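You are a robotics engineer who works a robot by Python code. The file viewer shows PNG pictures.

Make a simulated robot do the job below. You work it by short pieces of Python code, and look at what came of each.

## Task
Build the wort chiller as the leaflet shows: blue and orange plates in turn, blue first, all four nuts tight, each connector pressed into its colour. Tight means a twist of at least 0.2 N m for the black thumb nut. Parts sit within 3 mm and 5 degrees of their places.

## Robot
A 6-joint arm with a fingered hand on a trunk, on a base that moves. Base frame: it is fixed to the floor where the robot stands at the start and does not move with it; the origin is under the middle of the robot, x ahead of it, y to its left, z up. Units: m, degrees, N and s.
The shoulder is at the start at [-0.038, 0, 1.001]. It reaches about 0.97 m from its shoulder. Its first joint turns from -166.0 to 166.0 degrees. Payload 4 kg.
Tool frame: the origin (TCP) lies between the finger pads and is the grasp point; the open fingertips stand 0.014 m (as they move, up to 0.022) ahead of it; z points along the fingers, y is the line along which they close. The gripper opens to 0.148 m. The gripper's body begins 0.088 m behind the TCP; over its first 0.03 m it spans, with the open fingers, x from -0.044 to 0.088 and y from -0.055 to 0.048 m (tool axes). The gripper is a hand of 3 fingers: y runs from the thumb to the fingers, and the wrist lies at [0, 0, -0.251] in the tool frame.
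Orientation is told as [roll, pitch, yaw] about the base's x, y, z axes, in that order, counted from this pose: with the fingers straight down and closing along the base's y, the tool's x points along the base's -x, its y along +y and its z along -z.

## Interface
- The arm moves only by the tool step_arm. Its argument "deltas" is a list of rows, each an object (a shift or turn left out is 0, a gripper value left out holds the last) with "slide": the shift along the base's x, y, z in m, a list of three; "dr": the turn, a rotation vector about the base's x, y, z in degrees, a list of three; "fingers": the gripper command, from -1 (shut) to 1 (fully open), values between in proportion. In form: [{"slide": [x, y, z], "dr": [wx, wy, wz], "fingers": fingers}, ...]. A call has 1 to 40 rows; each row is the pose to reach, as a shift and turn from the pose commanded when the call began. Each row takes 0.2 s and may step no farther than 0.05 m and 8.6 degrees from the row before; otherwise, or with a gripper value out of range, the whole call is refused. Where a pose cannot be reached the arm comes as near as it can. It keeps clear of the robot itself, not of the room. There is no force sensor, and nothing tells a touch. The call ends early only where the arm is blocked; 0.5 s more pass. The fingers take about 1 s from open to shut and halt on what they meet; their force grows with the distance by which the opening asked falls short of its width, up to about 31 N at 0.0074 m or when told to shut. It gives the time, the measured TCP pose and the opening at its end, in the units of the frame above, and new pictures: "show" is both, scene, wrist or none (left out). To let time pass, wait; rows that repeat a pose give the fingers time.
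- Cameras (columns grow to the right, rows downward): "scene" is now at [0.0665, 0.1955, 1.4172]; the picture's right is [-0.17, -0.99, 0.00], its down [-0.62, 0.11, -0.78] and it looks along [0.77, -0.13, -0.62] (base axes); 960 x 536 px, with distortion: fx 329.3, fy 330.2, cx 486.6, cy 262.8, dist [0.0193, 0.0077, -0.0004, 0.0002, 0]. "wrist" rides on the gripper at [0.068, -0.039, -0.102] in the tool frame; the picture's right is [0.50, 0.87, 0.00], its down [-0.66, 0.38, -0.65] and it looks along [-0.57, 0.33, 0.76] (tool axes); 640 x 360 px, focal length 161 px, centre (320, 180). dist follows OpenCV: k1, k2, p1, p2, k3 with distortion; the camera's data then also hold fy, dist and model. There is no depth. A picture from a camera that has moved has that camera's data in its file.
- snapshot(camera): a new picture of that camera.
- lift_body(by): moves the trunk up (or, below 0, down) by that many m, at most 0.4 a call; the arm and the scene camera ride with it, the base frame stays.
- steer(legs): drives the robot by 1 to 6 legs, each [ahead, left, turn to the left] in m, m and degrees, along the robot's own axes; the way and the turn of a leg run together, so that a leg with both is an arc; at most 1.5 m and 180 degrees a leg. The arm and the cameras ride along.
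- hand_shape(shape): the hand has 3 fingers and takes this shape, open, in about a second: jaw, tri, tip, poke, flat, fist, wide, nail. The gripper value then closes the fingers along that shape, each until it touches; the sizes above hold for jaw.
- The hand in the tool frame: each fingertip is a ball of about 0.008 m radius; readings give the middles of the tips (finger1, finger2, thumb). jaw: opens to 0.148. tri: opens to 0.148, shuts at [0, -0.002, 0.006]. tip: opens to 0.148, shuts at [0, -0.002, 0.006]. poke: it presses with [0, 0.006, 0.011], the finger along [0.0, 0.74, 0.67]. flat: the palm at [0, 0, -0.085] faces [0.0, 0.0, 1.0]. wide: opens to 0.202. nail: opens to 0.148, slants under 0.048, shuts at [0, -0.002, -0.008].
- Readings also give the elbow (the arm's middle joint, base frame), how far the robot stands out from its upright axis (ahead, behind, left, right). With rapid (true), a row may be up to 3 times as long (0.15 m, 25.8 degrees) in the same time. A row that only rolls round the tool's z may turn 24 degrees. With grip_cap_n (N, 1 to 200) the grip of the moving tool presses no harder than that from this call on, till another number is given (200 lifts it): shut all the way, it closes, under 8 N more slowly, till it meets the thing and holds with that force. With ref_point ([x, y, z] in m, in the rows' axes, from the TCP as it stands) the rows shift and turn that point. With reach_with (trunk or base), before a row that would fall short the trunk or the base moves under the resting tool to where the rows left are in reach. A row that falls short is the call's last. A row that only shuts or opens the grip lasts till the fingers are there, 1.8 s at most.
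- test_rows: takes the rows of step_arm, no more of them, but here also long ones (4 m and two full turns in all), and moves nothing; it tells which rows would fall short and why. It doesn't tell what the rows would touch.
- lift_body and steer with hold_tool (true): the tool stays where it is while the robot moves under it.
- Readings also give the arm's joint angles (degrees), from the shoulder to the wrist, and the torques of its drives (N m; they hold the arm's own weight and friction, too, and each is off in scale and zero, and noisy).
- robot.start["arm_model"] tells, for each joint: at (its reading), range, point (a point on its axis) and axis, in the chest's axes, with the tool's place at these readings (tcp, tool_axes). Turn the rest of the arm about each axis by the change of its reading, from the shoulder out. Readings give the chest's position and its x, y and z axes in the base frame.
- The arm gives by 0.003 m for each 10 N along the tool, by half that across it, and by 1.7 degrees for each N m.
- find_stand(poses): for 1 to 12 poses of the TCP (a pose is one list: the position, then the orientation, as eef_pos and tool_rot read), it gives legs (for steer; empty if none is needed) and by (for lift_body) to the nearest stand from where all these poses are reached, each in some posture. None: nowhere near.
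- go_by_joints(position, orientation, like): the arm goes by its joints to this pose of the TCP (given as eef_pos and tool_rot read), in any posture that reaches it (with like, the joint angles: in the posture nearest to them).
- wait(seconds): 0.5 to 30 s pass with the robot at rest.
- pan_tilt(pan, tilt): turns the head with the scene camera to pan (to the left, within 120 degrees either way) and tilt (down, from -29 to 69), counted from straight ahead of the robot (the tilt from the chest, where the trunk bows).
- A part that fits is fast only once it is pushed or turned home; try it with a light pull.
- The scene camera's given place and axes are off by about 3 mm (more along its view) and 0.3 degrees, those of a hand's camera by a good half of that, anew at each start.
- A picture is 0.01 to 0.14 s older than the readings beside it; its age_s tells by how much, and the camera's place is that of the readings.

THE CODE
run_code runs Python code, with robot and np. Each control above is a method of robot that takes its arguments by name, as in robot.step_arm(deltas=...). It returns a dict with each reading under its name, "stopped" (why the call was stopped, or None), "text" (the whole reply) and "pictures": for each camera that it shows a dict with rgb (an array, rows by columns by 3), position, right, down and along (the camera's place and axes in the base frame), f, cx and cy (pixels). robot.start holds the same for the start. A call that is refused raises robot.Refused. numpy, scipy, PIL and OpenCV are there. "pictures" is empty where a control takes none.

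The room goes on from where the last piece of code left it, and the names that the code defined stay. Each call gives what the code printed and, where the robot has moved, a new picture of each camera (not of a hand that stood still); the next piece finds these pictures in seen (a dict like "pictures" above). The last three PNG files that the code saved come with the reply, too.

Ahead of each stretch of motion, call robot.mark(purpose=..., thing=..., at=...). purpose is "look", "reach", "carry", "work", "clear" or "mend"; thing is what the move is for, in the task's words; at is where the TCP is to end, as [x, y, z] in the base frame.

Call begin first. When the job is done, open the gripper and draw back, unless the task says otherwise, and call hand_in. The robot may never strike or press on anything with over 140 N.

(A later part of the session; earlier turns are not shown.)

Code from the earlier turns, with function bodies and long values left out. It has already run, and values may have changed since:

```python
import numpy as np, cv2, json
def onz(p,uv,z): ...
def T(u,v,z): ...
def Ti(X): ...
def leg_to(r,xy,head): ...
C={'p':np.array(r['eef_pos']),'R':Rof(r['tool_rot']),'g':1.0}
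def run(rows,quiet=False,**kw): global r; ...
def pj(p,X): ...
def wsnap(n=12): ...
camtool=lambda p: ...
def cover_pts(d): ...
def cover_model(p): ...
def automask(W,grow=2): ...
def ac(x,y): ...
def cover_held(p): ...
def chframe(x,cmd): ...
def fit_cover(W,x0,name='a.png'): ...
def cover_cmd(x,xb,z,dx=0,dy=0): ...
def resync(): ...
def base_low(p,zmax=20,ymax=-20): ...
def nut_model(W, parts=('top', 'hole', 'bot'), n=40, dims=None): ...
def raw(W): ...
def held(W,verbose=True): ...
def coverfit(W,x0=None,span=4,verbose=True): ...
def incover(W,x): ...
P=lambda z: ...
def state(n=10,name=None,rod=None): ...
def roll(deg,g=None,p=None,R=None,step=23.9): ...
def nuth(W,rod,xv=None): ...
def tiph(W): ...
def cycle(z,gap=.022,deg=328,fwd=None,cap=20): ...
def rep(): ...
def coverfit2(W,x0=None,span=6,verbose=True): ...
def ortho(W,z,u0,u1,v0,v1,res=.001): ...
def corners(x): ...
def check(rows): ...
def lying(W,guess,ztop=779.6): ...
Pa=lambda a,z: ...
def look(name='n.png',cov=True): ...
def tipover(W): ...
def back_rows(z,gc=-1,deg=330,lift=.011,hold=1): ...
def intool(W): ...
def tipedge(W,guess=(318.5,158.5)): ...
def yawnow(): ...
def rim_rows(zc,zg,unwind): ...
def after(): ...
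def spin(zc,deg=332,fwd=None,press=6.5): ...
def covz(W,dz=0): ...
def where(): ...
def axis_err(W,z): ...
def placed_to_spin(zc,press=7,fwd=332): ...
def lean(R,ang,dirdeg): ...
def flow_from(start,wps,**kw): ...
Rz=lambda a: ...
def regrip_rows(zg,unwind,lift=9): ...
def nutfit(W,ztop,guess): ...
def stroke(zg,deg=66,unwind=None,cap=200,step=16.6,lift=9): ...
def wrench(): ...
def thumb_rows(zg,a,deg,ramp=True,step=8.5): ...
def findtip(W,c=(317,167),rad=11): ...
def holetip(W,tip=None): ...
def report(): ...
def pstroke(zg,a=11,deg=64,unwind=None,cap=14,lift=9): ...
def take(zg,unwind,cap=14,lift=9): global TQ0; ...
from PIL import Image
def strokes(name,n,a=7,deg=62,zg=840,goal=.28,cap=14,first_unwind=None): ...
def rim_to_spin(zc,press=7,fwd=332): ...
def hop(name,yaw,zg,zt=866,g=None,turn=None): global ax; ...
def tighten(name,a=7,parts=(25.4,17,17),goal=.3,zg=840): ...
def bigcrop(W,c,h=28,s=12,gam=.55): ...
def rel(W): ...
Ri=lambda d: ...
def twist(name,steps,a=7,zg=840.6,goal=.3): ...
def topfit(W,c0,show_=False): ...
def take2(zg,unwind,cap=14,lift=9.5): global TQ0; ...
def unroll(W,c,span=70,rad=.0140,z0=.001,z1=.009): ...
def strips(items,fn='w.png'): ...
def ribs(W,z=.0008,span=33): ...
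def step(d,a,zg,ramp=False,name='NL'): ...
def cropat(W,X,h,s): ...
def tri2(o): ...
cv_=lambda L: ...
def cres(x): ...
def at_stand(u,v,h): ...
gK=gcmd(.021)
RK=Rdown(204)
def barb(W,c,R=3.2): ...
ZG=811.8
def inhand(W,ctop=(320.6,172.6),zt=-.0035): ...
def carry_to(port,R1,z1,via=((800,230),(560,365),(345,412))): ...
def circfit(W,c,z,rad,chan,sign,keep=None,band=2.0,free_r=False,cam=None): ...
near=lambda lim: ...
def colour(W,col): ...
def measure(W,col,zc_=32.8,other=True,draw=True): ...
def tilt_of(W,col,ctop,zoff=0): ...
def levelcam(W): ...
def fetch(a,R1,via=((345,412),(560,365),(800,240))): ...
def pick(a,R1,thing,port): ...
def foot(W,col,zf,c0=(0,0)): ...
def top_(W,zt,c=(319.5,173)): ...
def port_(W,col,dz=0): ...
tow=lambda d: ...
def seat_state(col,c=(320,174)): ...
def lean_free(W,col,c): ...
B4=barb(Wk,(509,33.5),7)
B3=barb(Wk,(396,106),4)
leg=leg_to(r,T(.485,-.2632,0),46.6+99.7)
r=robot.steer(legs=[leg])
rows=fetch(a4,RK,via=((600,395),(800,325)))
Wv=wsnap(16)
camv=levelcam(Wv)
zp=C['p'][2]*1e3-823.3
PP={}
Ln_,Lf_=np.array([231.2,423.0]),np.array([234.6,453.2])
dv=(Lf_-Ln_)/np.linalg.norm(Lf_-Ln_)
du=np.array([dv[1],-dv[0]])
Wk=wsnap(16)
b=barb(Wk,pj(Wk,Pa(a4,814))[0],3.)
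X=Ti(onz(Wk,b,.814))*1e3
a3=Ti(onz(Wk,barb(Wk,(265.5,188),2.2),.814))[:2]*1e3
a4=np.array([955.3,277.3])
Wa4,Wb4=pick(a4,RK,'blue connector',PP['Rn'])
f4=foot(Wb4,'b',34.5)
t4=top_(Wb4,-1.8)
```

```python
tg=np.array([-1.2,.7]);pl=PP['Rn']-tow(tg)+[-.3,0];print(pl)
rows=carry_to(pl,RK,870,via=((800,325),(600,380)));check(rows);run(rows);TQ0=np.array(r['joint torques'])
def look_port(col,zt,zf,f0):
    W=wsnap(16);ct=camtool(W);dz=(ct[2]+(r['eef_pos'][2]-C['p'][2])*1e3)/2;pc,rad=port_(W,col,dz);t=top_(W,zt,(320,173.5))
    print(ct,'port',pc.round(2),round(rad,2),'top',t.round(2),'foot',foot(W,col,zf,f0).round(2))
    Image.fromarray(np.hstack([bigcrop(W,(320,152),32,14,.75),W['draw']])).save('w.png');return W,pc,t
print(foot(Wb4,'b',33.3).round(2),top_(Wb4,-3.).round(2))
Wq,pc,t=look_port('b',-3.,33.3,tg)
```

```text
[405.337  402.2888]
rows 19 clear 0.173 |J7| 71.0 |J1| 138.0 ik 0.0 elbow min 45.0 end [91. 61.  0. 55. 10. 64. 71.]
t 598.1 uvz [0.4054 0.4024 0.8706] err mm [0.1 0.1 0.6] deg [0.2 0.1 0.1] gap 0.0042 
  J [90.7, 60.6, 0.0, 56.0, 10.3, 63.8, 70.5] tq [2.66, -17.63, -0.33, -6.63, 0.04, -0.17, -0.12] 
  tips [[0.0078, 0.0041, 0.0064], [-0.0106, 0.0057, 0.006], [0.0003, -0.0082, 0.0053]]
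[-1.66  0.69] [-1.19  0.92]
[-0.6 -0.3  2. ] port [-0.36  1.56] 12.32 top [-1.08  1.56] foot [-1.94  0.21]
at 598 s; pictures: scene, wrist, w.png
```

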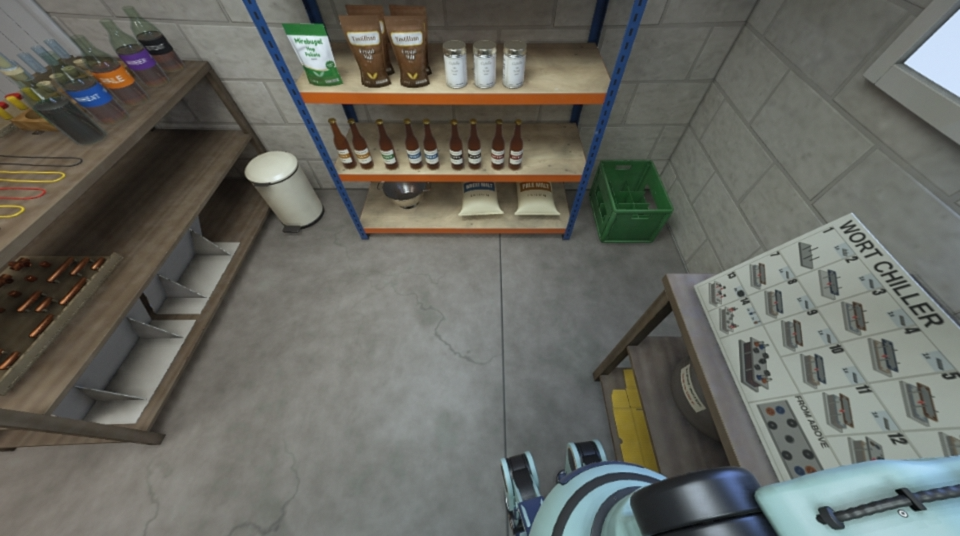

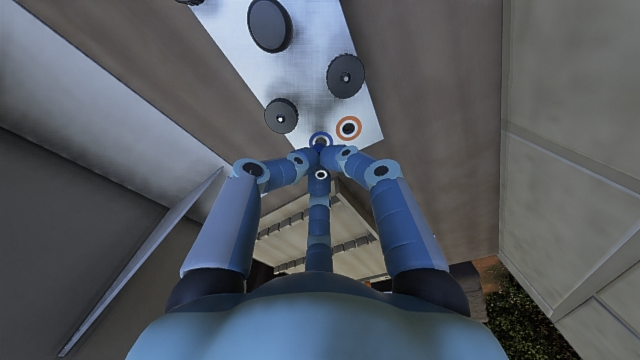

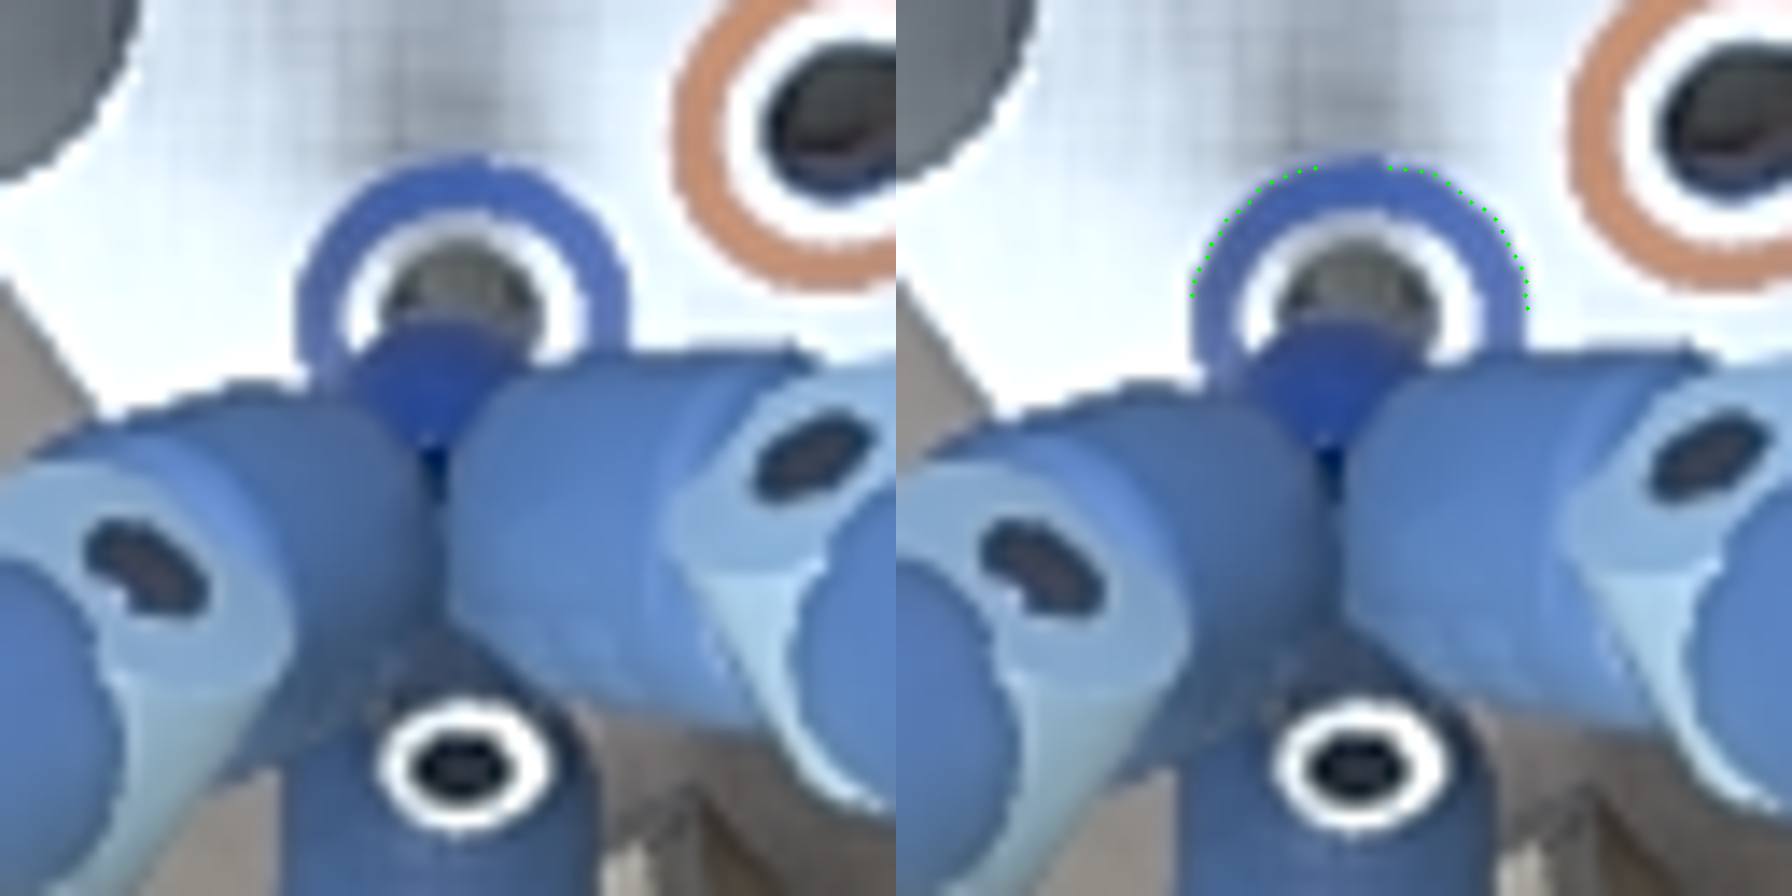

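```python
PP['Rf']=Ti(C['p'])[:2]*1e3+tow(circfit(Wq,onz(levelcam(Wq),(347.5,128.3),.048)[:2]*1e3,48.,12.35,Wq['f32'].mean(2),1,cam=levelcam(Wq))[0]);print(PP['Rf'])
ap=pl+tow([.95,1.1]);print(ap)
robot.mark(purpose='work',thing='blue connector',at=[float(x) for x in Pa(ap,856)])
run([(Pa(ap,z),RK,-1) for z in (867.5,864.5,860,855,850,845)]);rep()
Wq3,d3=seat_state('b',(320,175))
Image.fromarray(np.hstack([bigcrop(Wq3,(320,156),32,14,.75),Wq3['draw']])).save('w.png')
```

```text
[410.5192 432.7635]
[405.9555 403.6041]
t 599.6 uvz [0.4053 0.4042 0.8563] err mm [-0.7  0.6 11.3] deg [0.5 0.  0.1] gap 0.0059 
  J [90.6, 62.3, 0.0, 55.3, 10.3, 62.4, 70.5] tq [1.06, -8.07, -0.38, -0.99, -0.03, -0.26, -0.06] 
  tips [[0.0072, 0.0038, 0.0052], [-0.0107, 0.006, 0.006], [0.0003, -0.0082, 0.0053]]
t 599.6 J7 70.5 tq [1.06, -8.07, -0.38, -0.99, -0.03, -0.26, -0.06] gap 0.0059 r [ 8.1 12.3  8.2] ang [-2.  1.  2.] z [5.2 6.  5.3]
force [-0.2 -0.2 15.3] hand over cover 32.4 port [-2.27 -0.53] top [-3.88  2.08] lean of top (u,v) [ 3.04 -0.4 ]
at 600 s; pictures: scene, wrist, w.png
```

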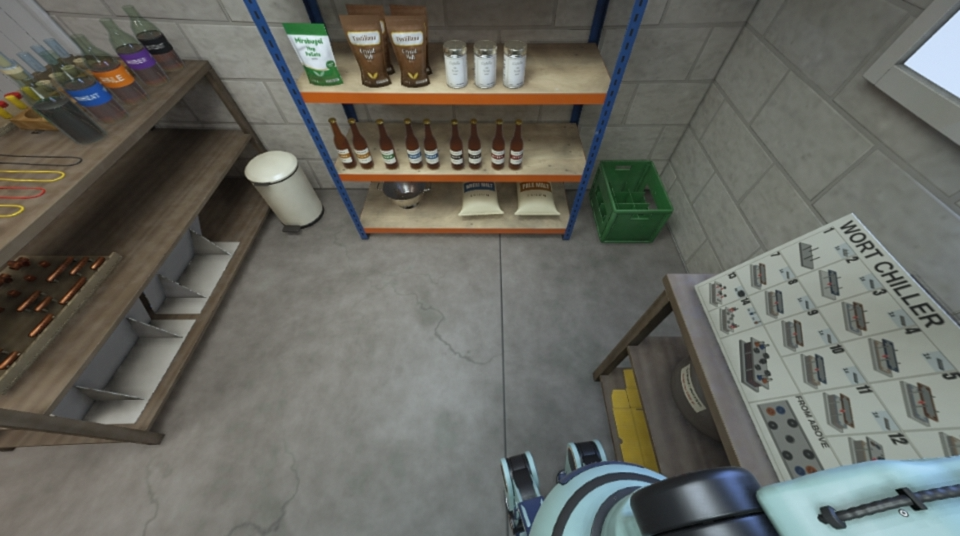

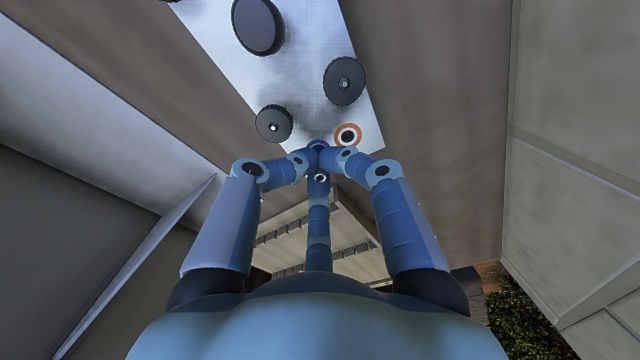

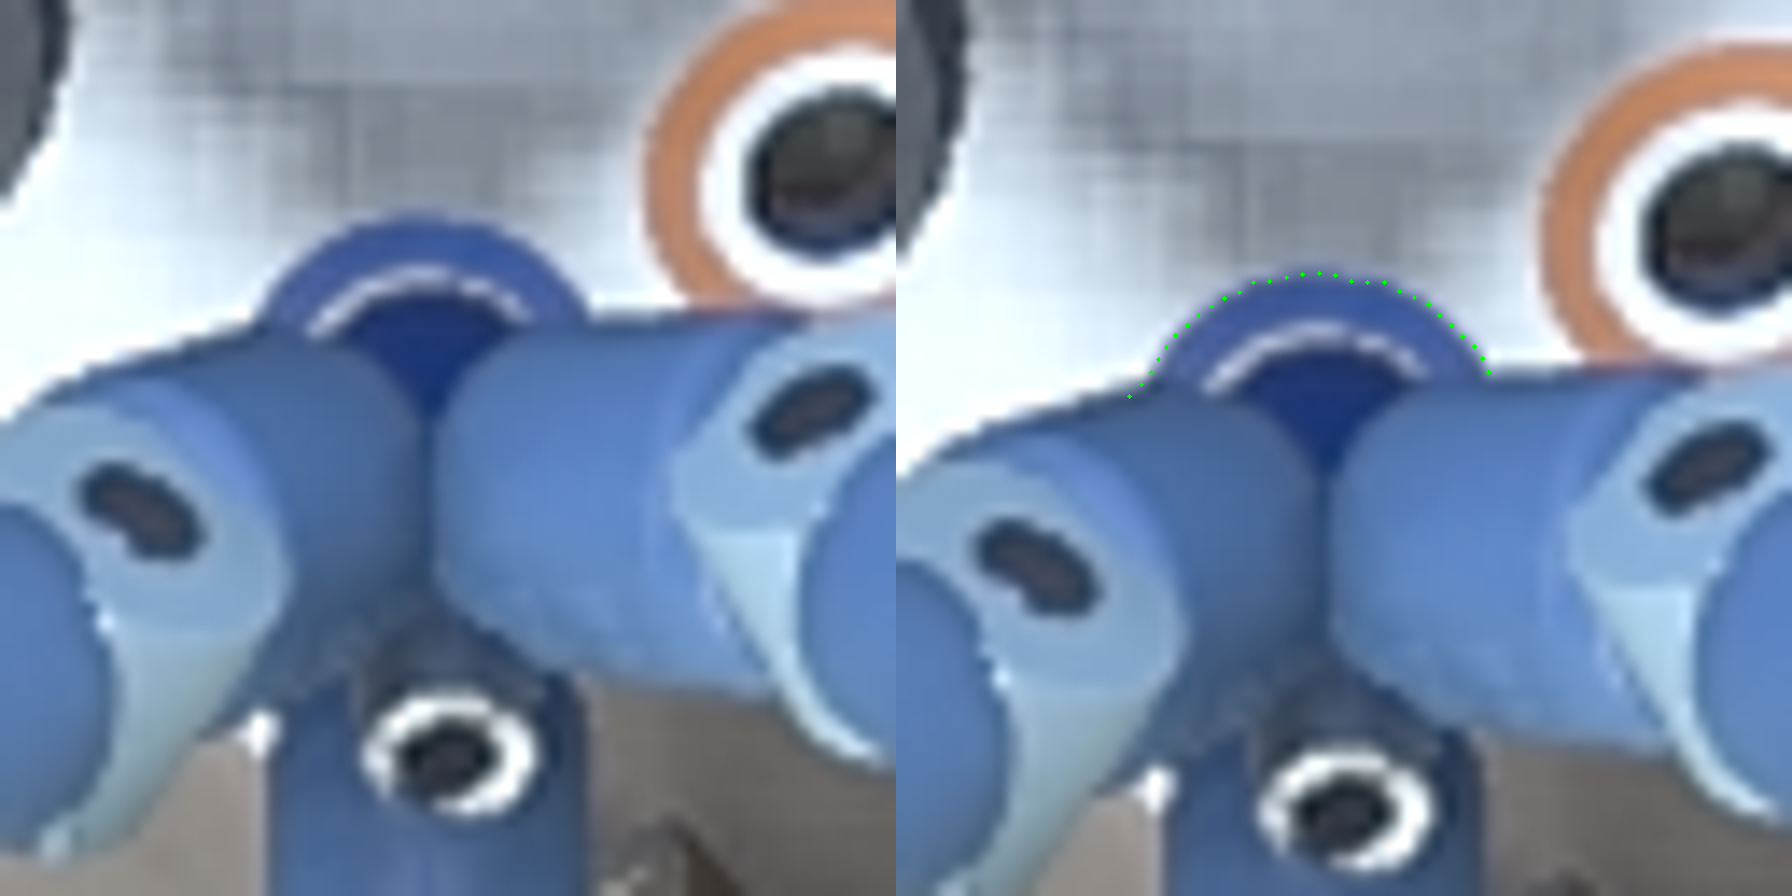

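```python
ap=ap+[-2.4,.1]
run([(Pa(ap,z),RK,-1) for z in (843,839)]);rep()
Wq3b,d3=seat_state('b',(319.5,176.5))
Image.fromarray(np.hstack([bigcrop(Wq3,(320,156),32,14,.75),bigcrop(Wq3b,(320,156),32,14,.75)])).save('w.png')
```

```text
t 600.3 uvz [0.4049 0.4053 0.8543] err mm [ 1.4  1.6 15.3] deg [ 0.8 -0.2 -0. ] gap 0.0064 
  J [90.4, 62.4, 0.0, 55.2, 10.0, 62.2, 70.8] tq [-1.49, -3.63, -0.33, 2.36, 0.54, -0.12, -0.06] 
  tips [[0.0068, 0.0029, 0.0046], [-0.0109, 0.0058, 0.0051], [-0.0004, -0.009, 0.0048]]
t 600.3 J7 70.8 tq [-1.49, -3.63, -0.33, 2.36, 0.54, -0.12, -0.06] gap 0.0064 r [ 7.4 12.3  9. ] ang [-7.  2. -3.] z [4.6 5.1 4.8]
force [ 2.2  0.8 23.1] hand over cover 31.8 port [-2.77 -0.32] top [-3.41  0.94] lean of top (u,v) [ 1.41 -0.08]
at 600 s; pictures: scene, wrist, w.png
```

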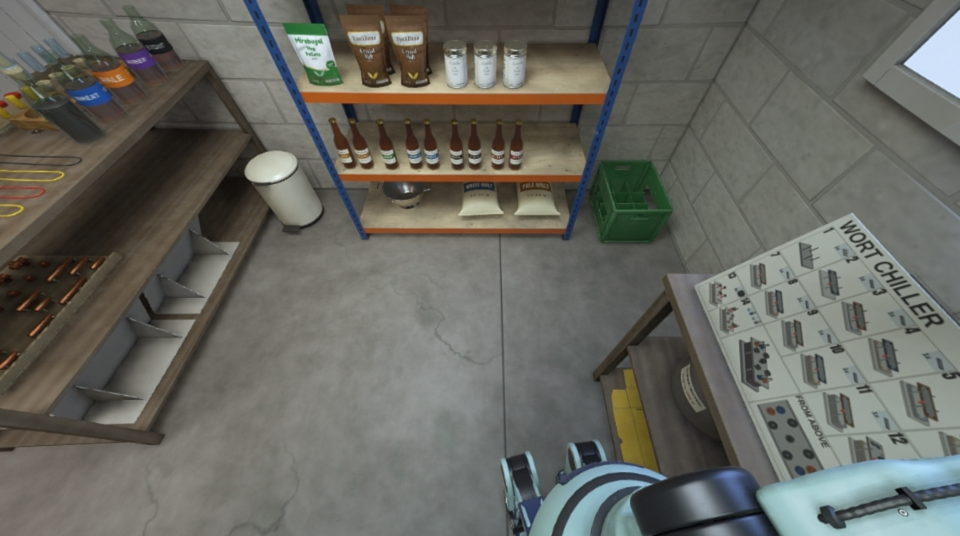

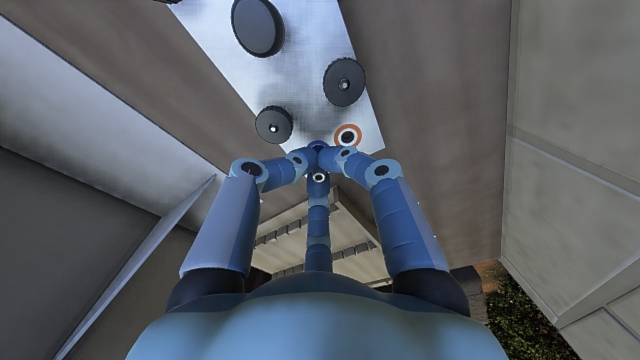

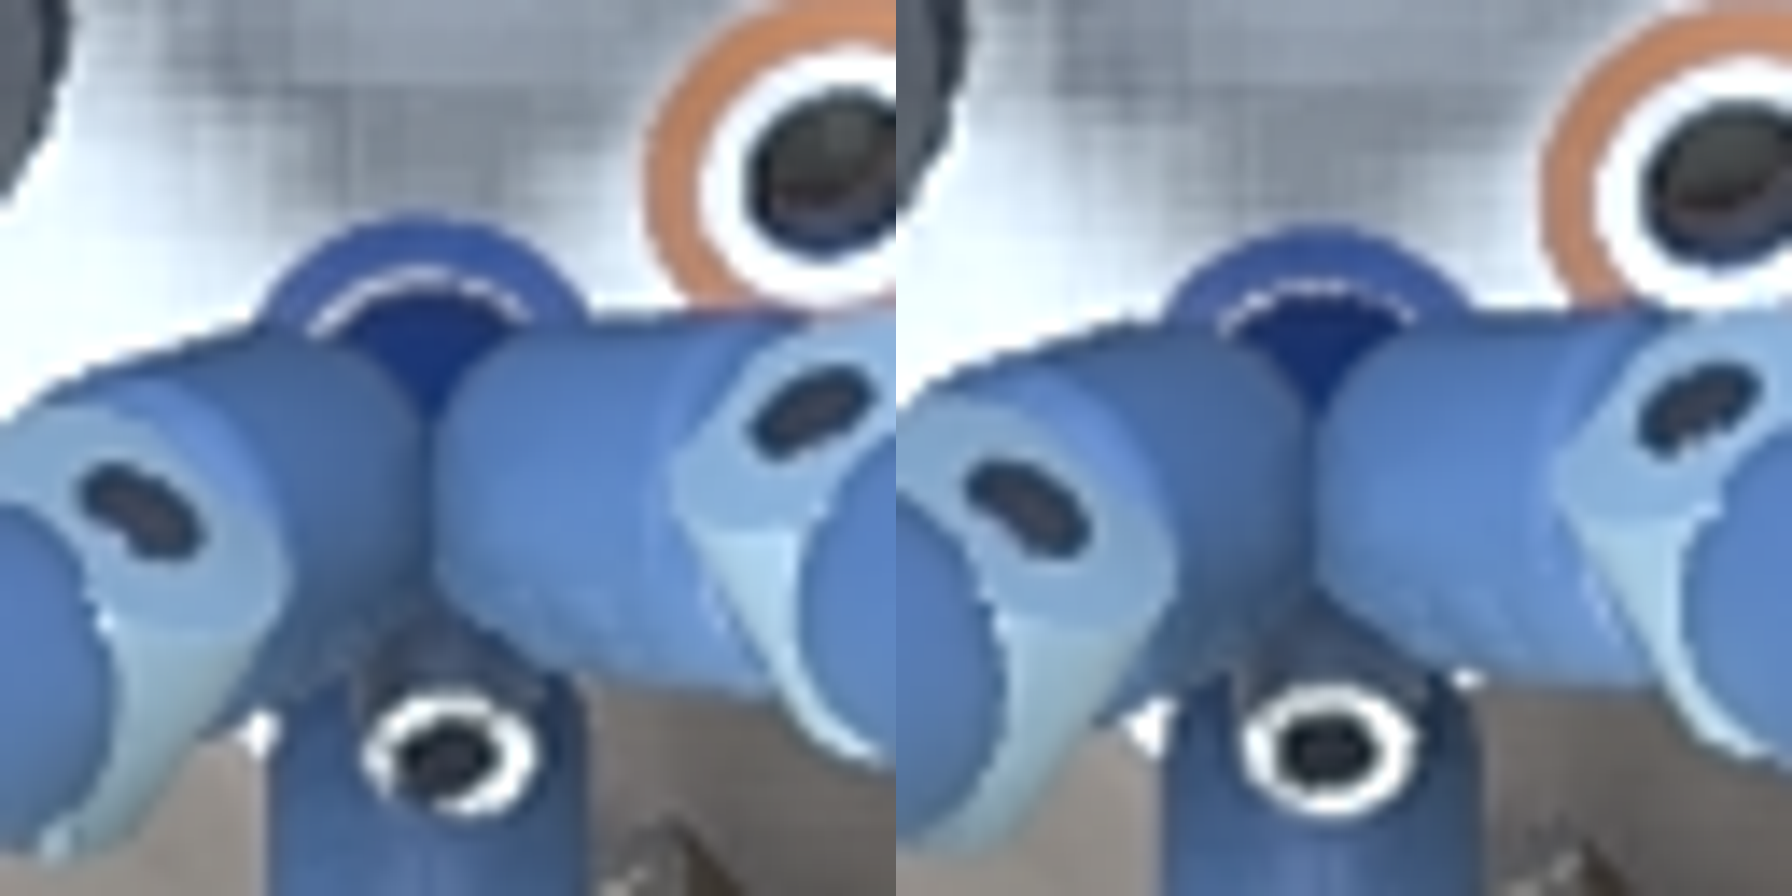

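```python
ap=ap+[.7,-.1]
run([(Pa(ap,z),RK,-1) for z in (848,857,861.5)]);rep()
Wq4,d4=seat_state('b',(319.5,174))
Image.fromarray(np.hstack([bigcrop(Wq3b,(320,156),32,14,.75),bigcrop(Wq4,(320,156),32,14,.75)])).save('w.png')
```

```text
t 601.3 uvz [0.4037 0.4046 0.8582] err mm [-0.6  1.  -3.3] deg [-0.   0.1  0.1] gap 0.0043 
  J [90.5, 61.9, 0.0, 55.3, 10.3, 63.2, 70.7] tq [2.76, -21.5, -0.34, -8.86, 0.23, -0.09, -0.16] 
  tips [[0.0082, 0.0038, 0.0054], [-0.0111, 0.0059, 0.0079], [-0.0004, -0.009, 0.0048]]
t 601.3 J7 70.7 tq [2.76, -21.5, -0.34, -8.86, 0.23, -0.09, -0.16] gap 0.0043 r [ 9.  12.6  9. ] ang [-5.  2. -3.] z [5.4 7.9 4.8]
force [ 0.8  0.3 -6.1] hand over cover 35.5 port [-2.67  1.6 ] top [-3.58  1.12] lean of top (u,v) [-0.07 -1.03]
at 601 s; pictures: scene, wrist, w.png
```

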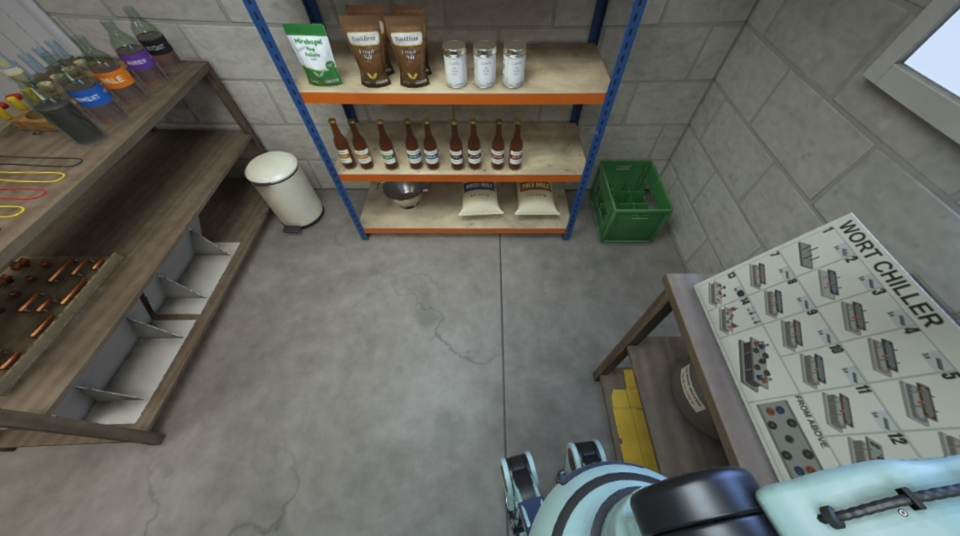

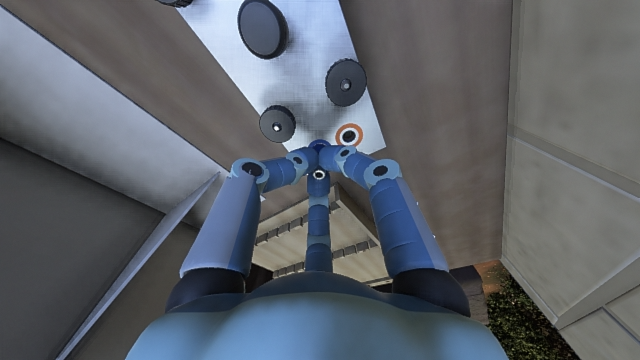

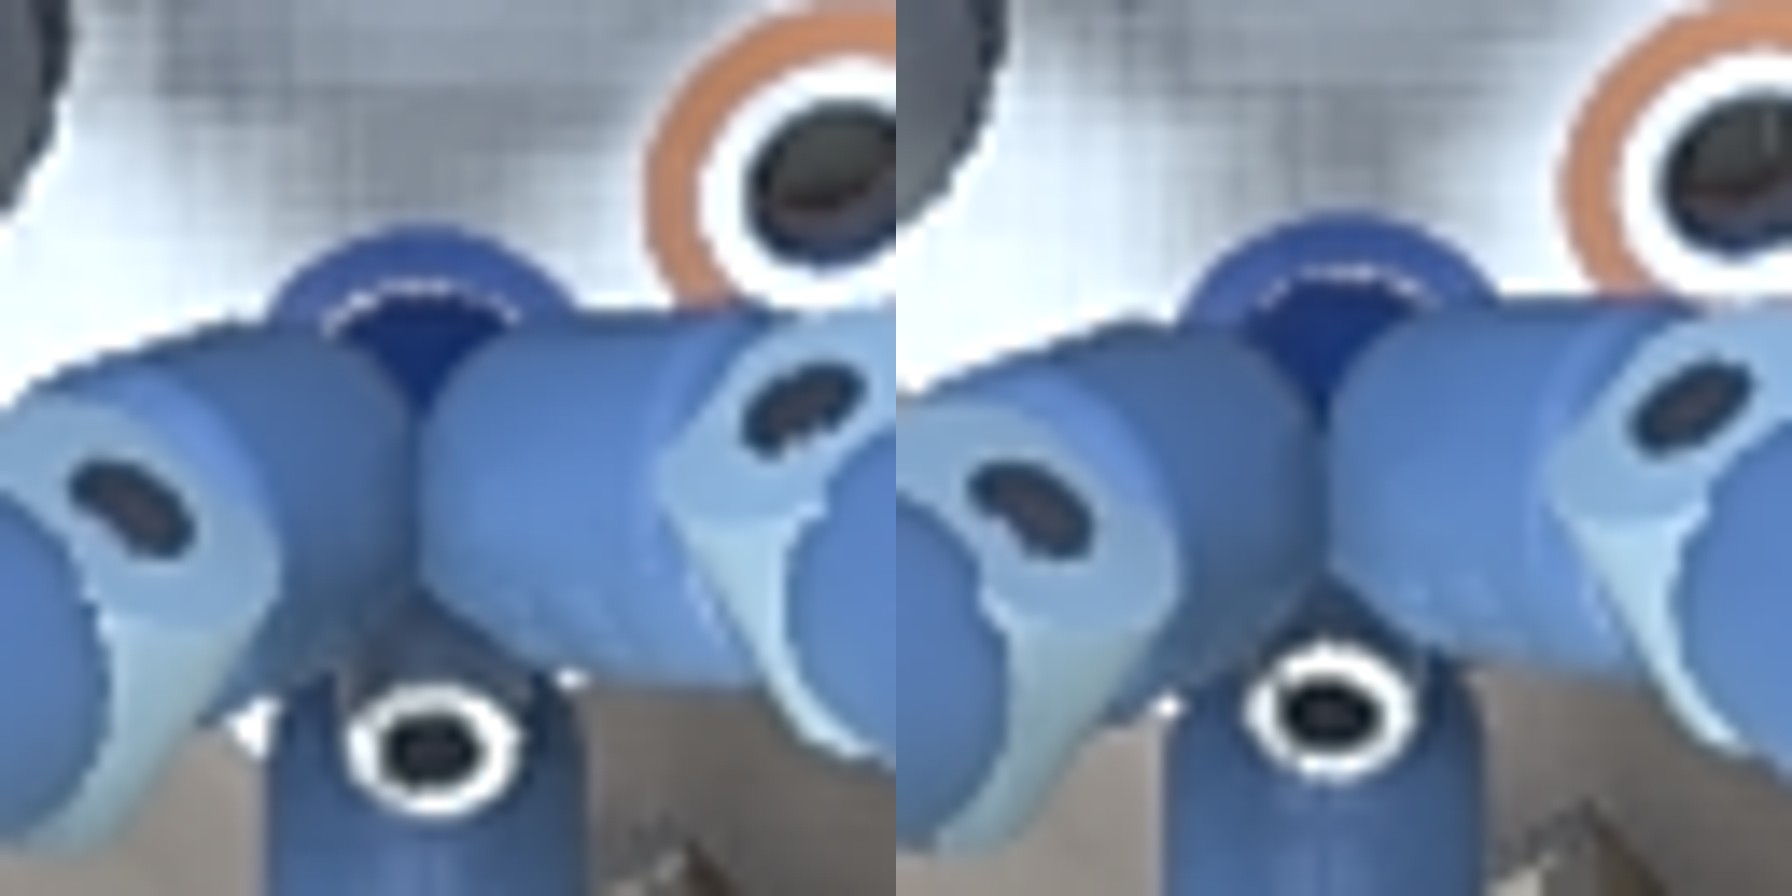

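```python
robot.mark(purpose='clear',thing='blue connector',at=[float(x) for x in Pa(ap,884)])
ar=ap+[.5,.5]
run([(Pa(ar,858),RK,-1),(Pa(ar,858),RK,gK),(Pa(ar,869),RK,gK),(Pa(ar,885),RK,gK)],quiet=True)
Wr4=wsnap(20);b=pj(Wr4,Pa(ar+tow([-2.5,1]),859.6))[0];lean_free(Wr4,'b',b)
a3=np.array([955.2,207.6])
robot.mark(purpose='reach',thing='orange connector',at=[float(x) for x in Pa(a3,811.8)])
rows=fetch(a3,RK,via=((600,350),(800,270)));check(rows);run(rows);Wk=wsnap(16);print(camtool(Wk))
b=barb(Wk,pj(Wk,Pa(a3,814))[0],3.);X=Ti(onz(Wk,b,.814))*1e3;print(b,X)
Image.fromarray(np.hstack([bigcrop(Wr4,(320,148),32,14,.75),bigcrop(Wk,(320,148),32,14,.75)])).save('w.png')
```

```text
top - foot [-0.78 -0.57] tilt 1.5
rows 18 clear 0.178 |J7| 69.0 |J1| 143.0 ik 0.0 elbow min 57.0 end [143.  65.   0.  68.   7.  55.  19.]
t 607.1 uvz [0.9553 0.2059 0.8363] err mm [ 0.1 -1.7  0.3] deg [0.1 0.  0.1] gap 0.022 
  J [142.8, 65.2, 0.0, 67.6, 7.0, 54.7, 18.6] tq [1.13, -16.9, -0.31, -6.35, -0.01, -0.13, -0.05] 
  tips [[0.0164, 0.0087, 0.0061], [-0.0159, 0.0077, 0.0058], [0.0001, -0.0185, 0.0045]]
[-0.  -2.2  0.9]
[321.7036 155.2299] [955.6371 209.2135 814.    ]
at 607 s; pictures: scene, wrist, w.png
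```

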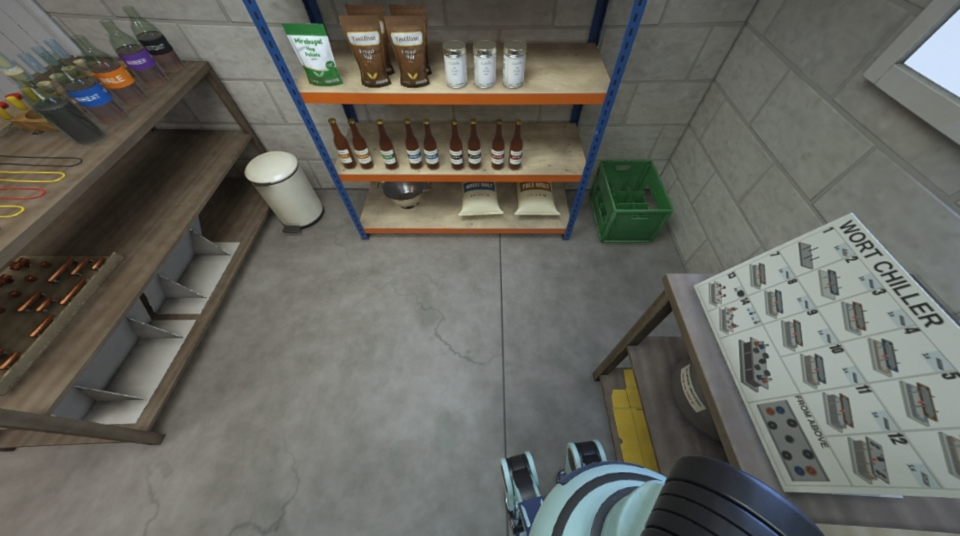

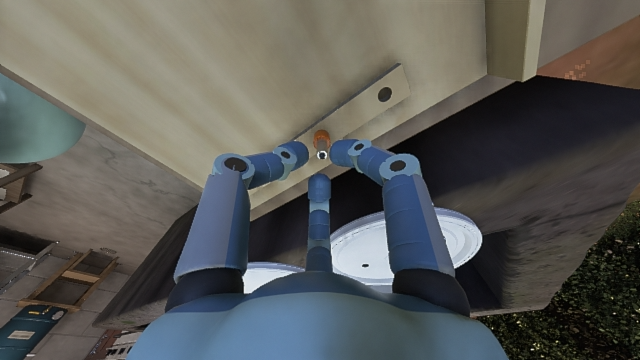

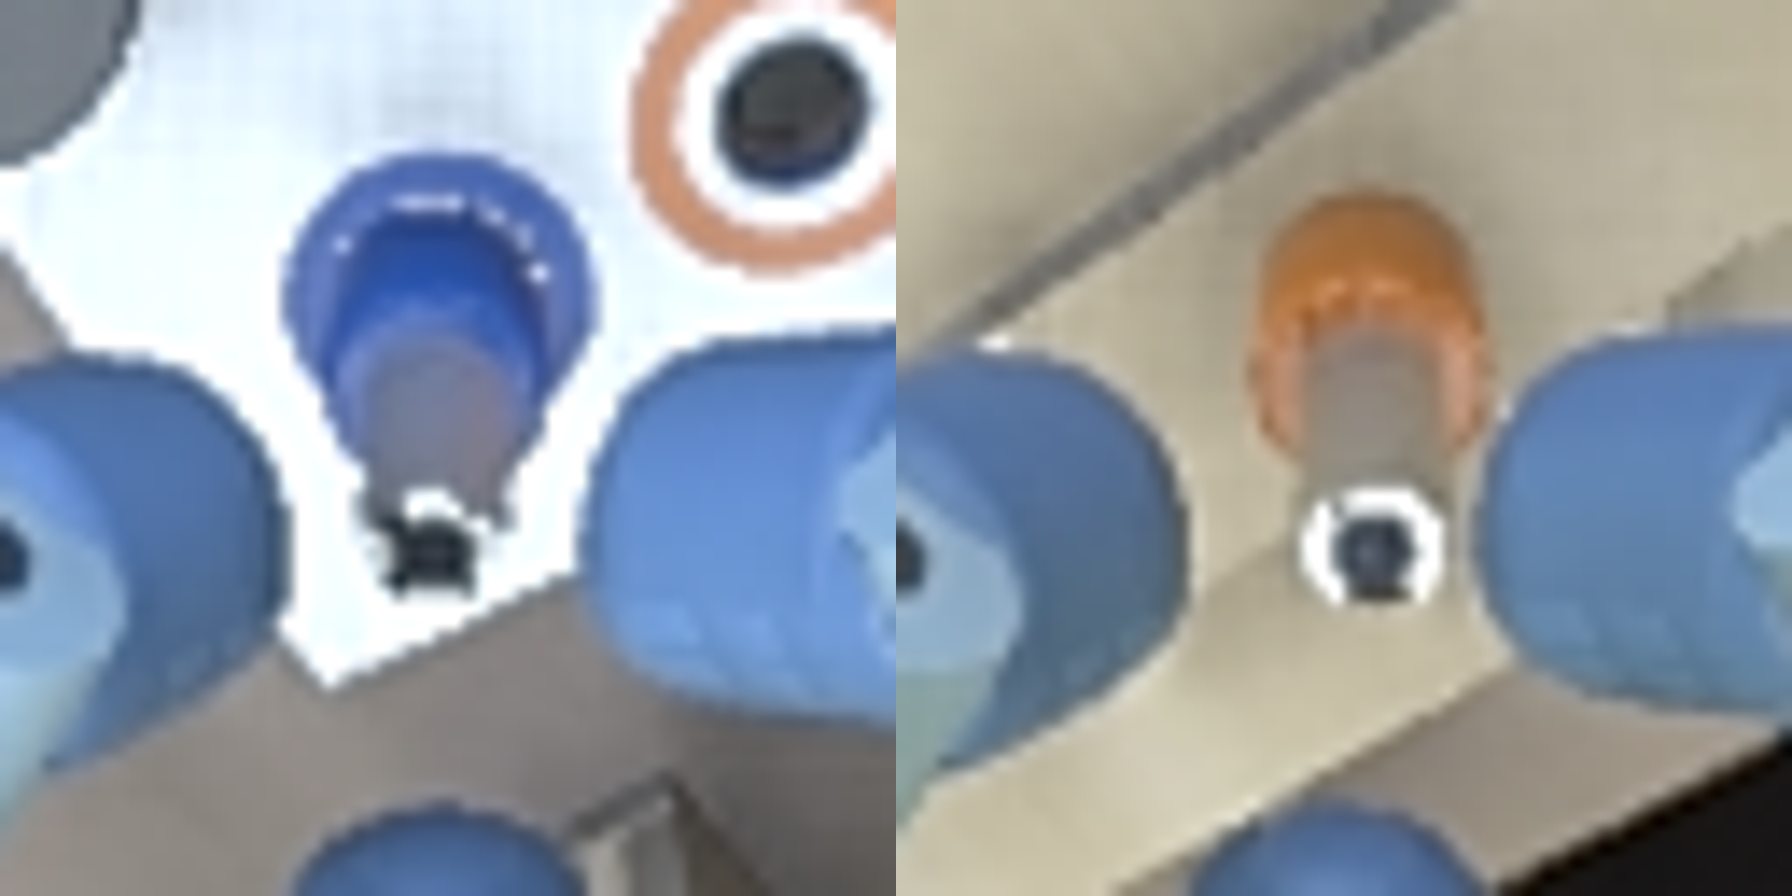

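```python
a3=np.array([956.0,208.6])
Wa3,Wb3=pick(a3,RK,'orange connector',PP['Rf'])
zg_=ZG+camtool(Wa3)[2];zf=zg_-777.7;zt=zg_-814
f3=foot(Wb3,'o',zf);t3=top_(Wb3,zt,(320,173));print('foot',f3.round(2),'top',t3.round(2),zf,zt)
```

```text
t 609.6 J7 18.7 tq [1.47, -17.64, -0.34, -6.23, 0.01, -0.07, -0.1] gap 0.0071 r [10.6 10.1  9.7] ang [-4.  3.  2.] z [5.4 5.4 5.6]
t 610.9 J7 18.7 tq [1.26, -17.29, -0.26, -6.07, 0.0, -0.11, -0.07] gap 0.007 r [11.9  9.   9.7] ang [-5. 10.  2.] z [5.1 4.8 5.6]
z at grip 811.5 [ 0.4  0.8 -0.5] [-0.3  0.1  1.4]
foot [ 2.02 -1.19] top [ 4.21 -2.22] 33.59999999999991 -2.7000000000000455
at 611 s; pictures: scene, wrist, w.png
```

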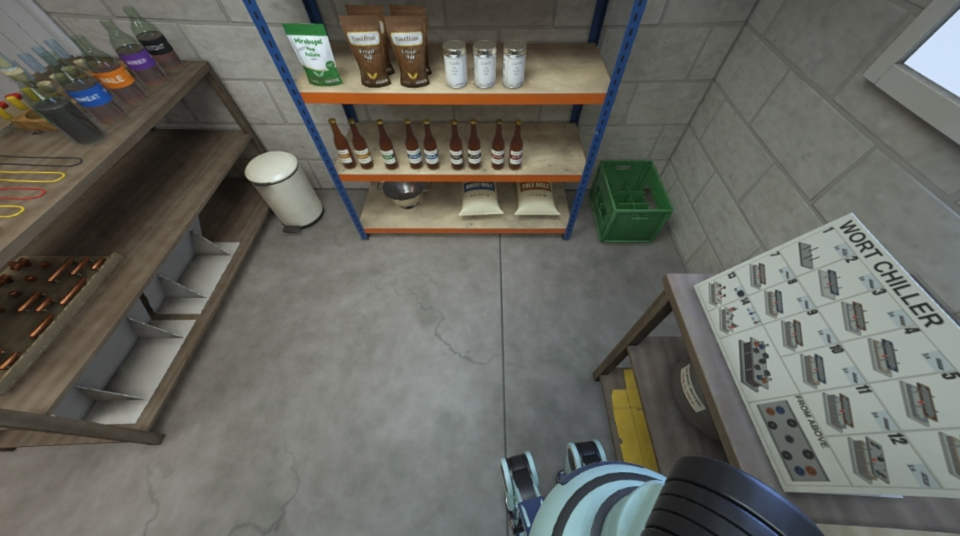

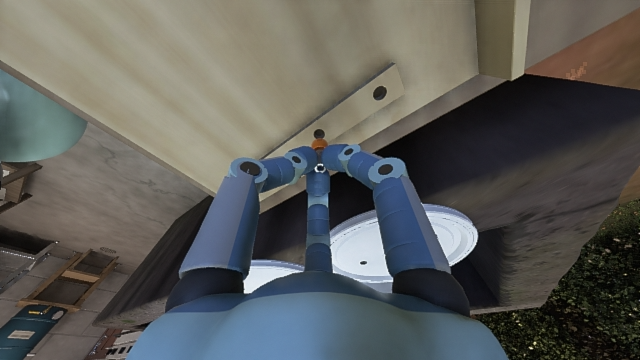

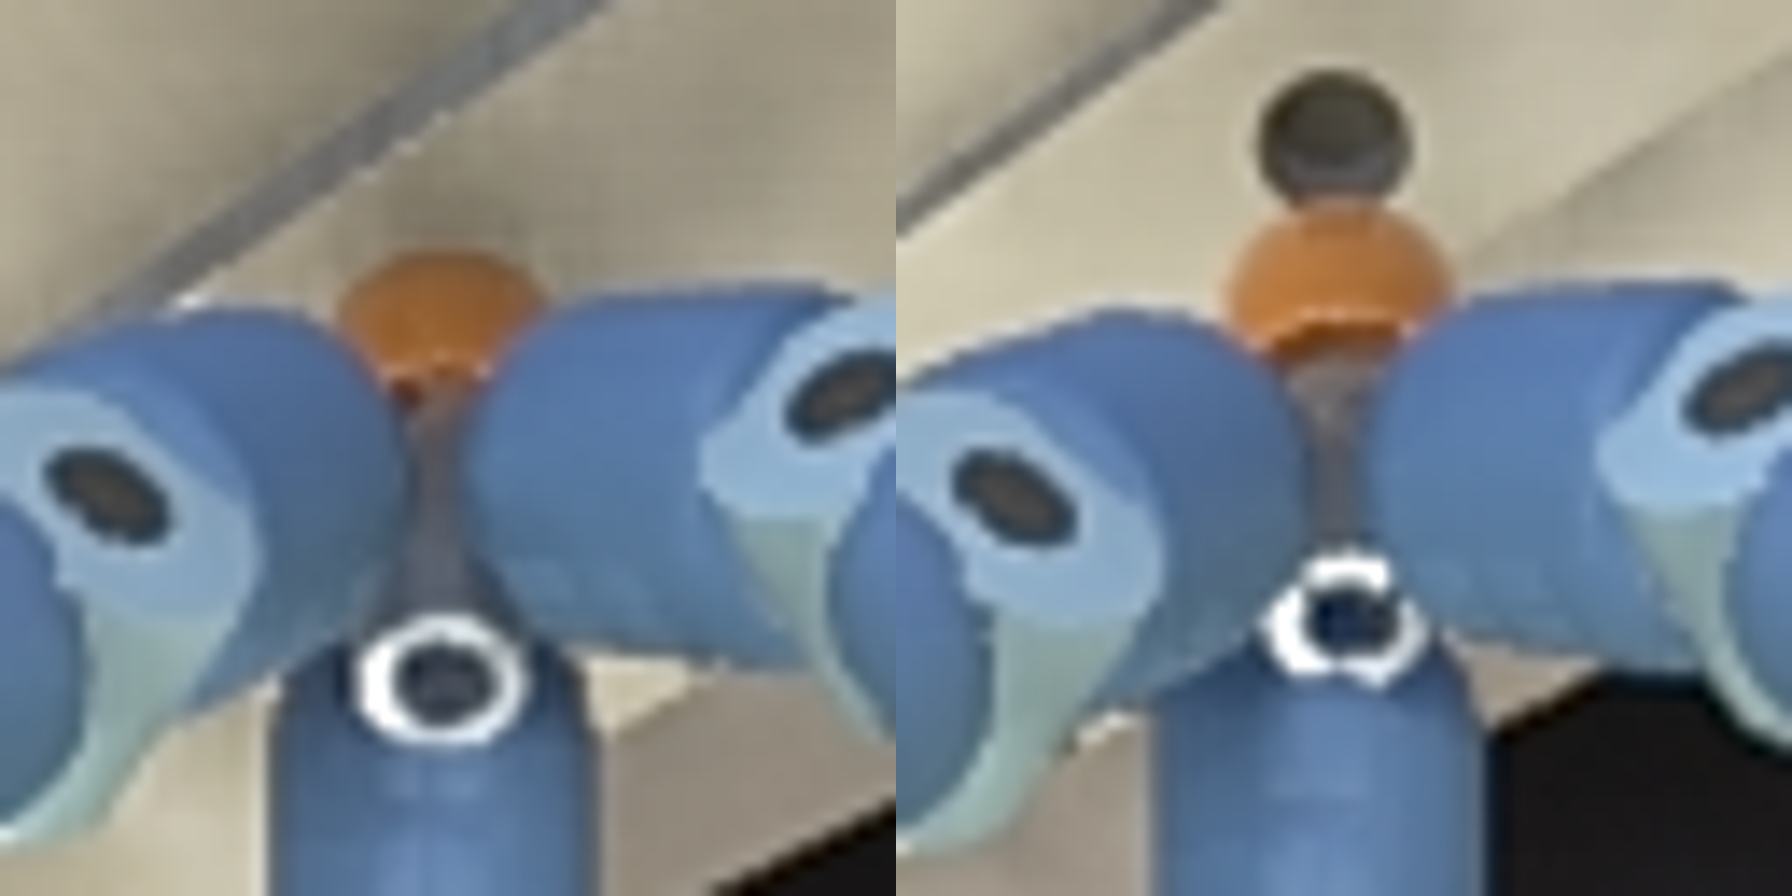

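```python
print('foot',foot(Wb3,'o',39.5).round(2),'top',top_(Wb3,3.2,(320,168)).round(2),'hole',circfit(Wb3,(0,0),64.3+.7,6.,Wb3['f32'].mean(2),1,keep=near(110),cam=levelcam(Wb3))[0].round(2))
robot.mark(purpose='mend',thing='orange connector',at=[float(x) for x in Pa(a3,811.5)])
TQ0=np.array(r['joint torques'])
run([(Pa(a3,z),RK,-1) for z in (834,827,821.5,817)]);rep();print(wrench().round(1))
Wm=wsnap(12)
Image.fromarray(np.hstack([bigcrop(Wb3,(320,156),32,14,.75),bigcrop(Wm,(320,156),32,14,.75)])).save('w.png')
```

```text
foot [-0.46 -0.01] top [0.27 0.24] hole [-0.11 -0.79]
t 612.0 uvz [0.9558 0.2095 0.8171] err mm [-0.2  0.9  0.1] deg [0.1 0.  0.1] gap 0.0066 
  J [142.6, 67.2, 0.0, 67.1, 7.1, 53.2, 18.6] tq [1.47, -17.84, -0.28, -6.09, 0.02, -0.13, -0.12] 
  tips [[0.0097, 0.0051, 0.006], [-0.0084, 0.0046, 0.0054], [0.0004, -0.0097, 0.0056]]
t 612.0 J7 18.6 tq [1.47, -17.84, -0.28, -6.09, 0.02, -0.13, -0.12] gap 0.0066 r [11.   9.6  9.7] ang [-2.  1.  2.] z [6.  5.4 5.6]
[-0.   0.  -0.7]
at 612 s; pictures: scene, wrist, w.png
```

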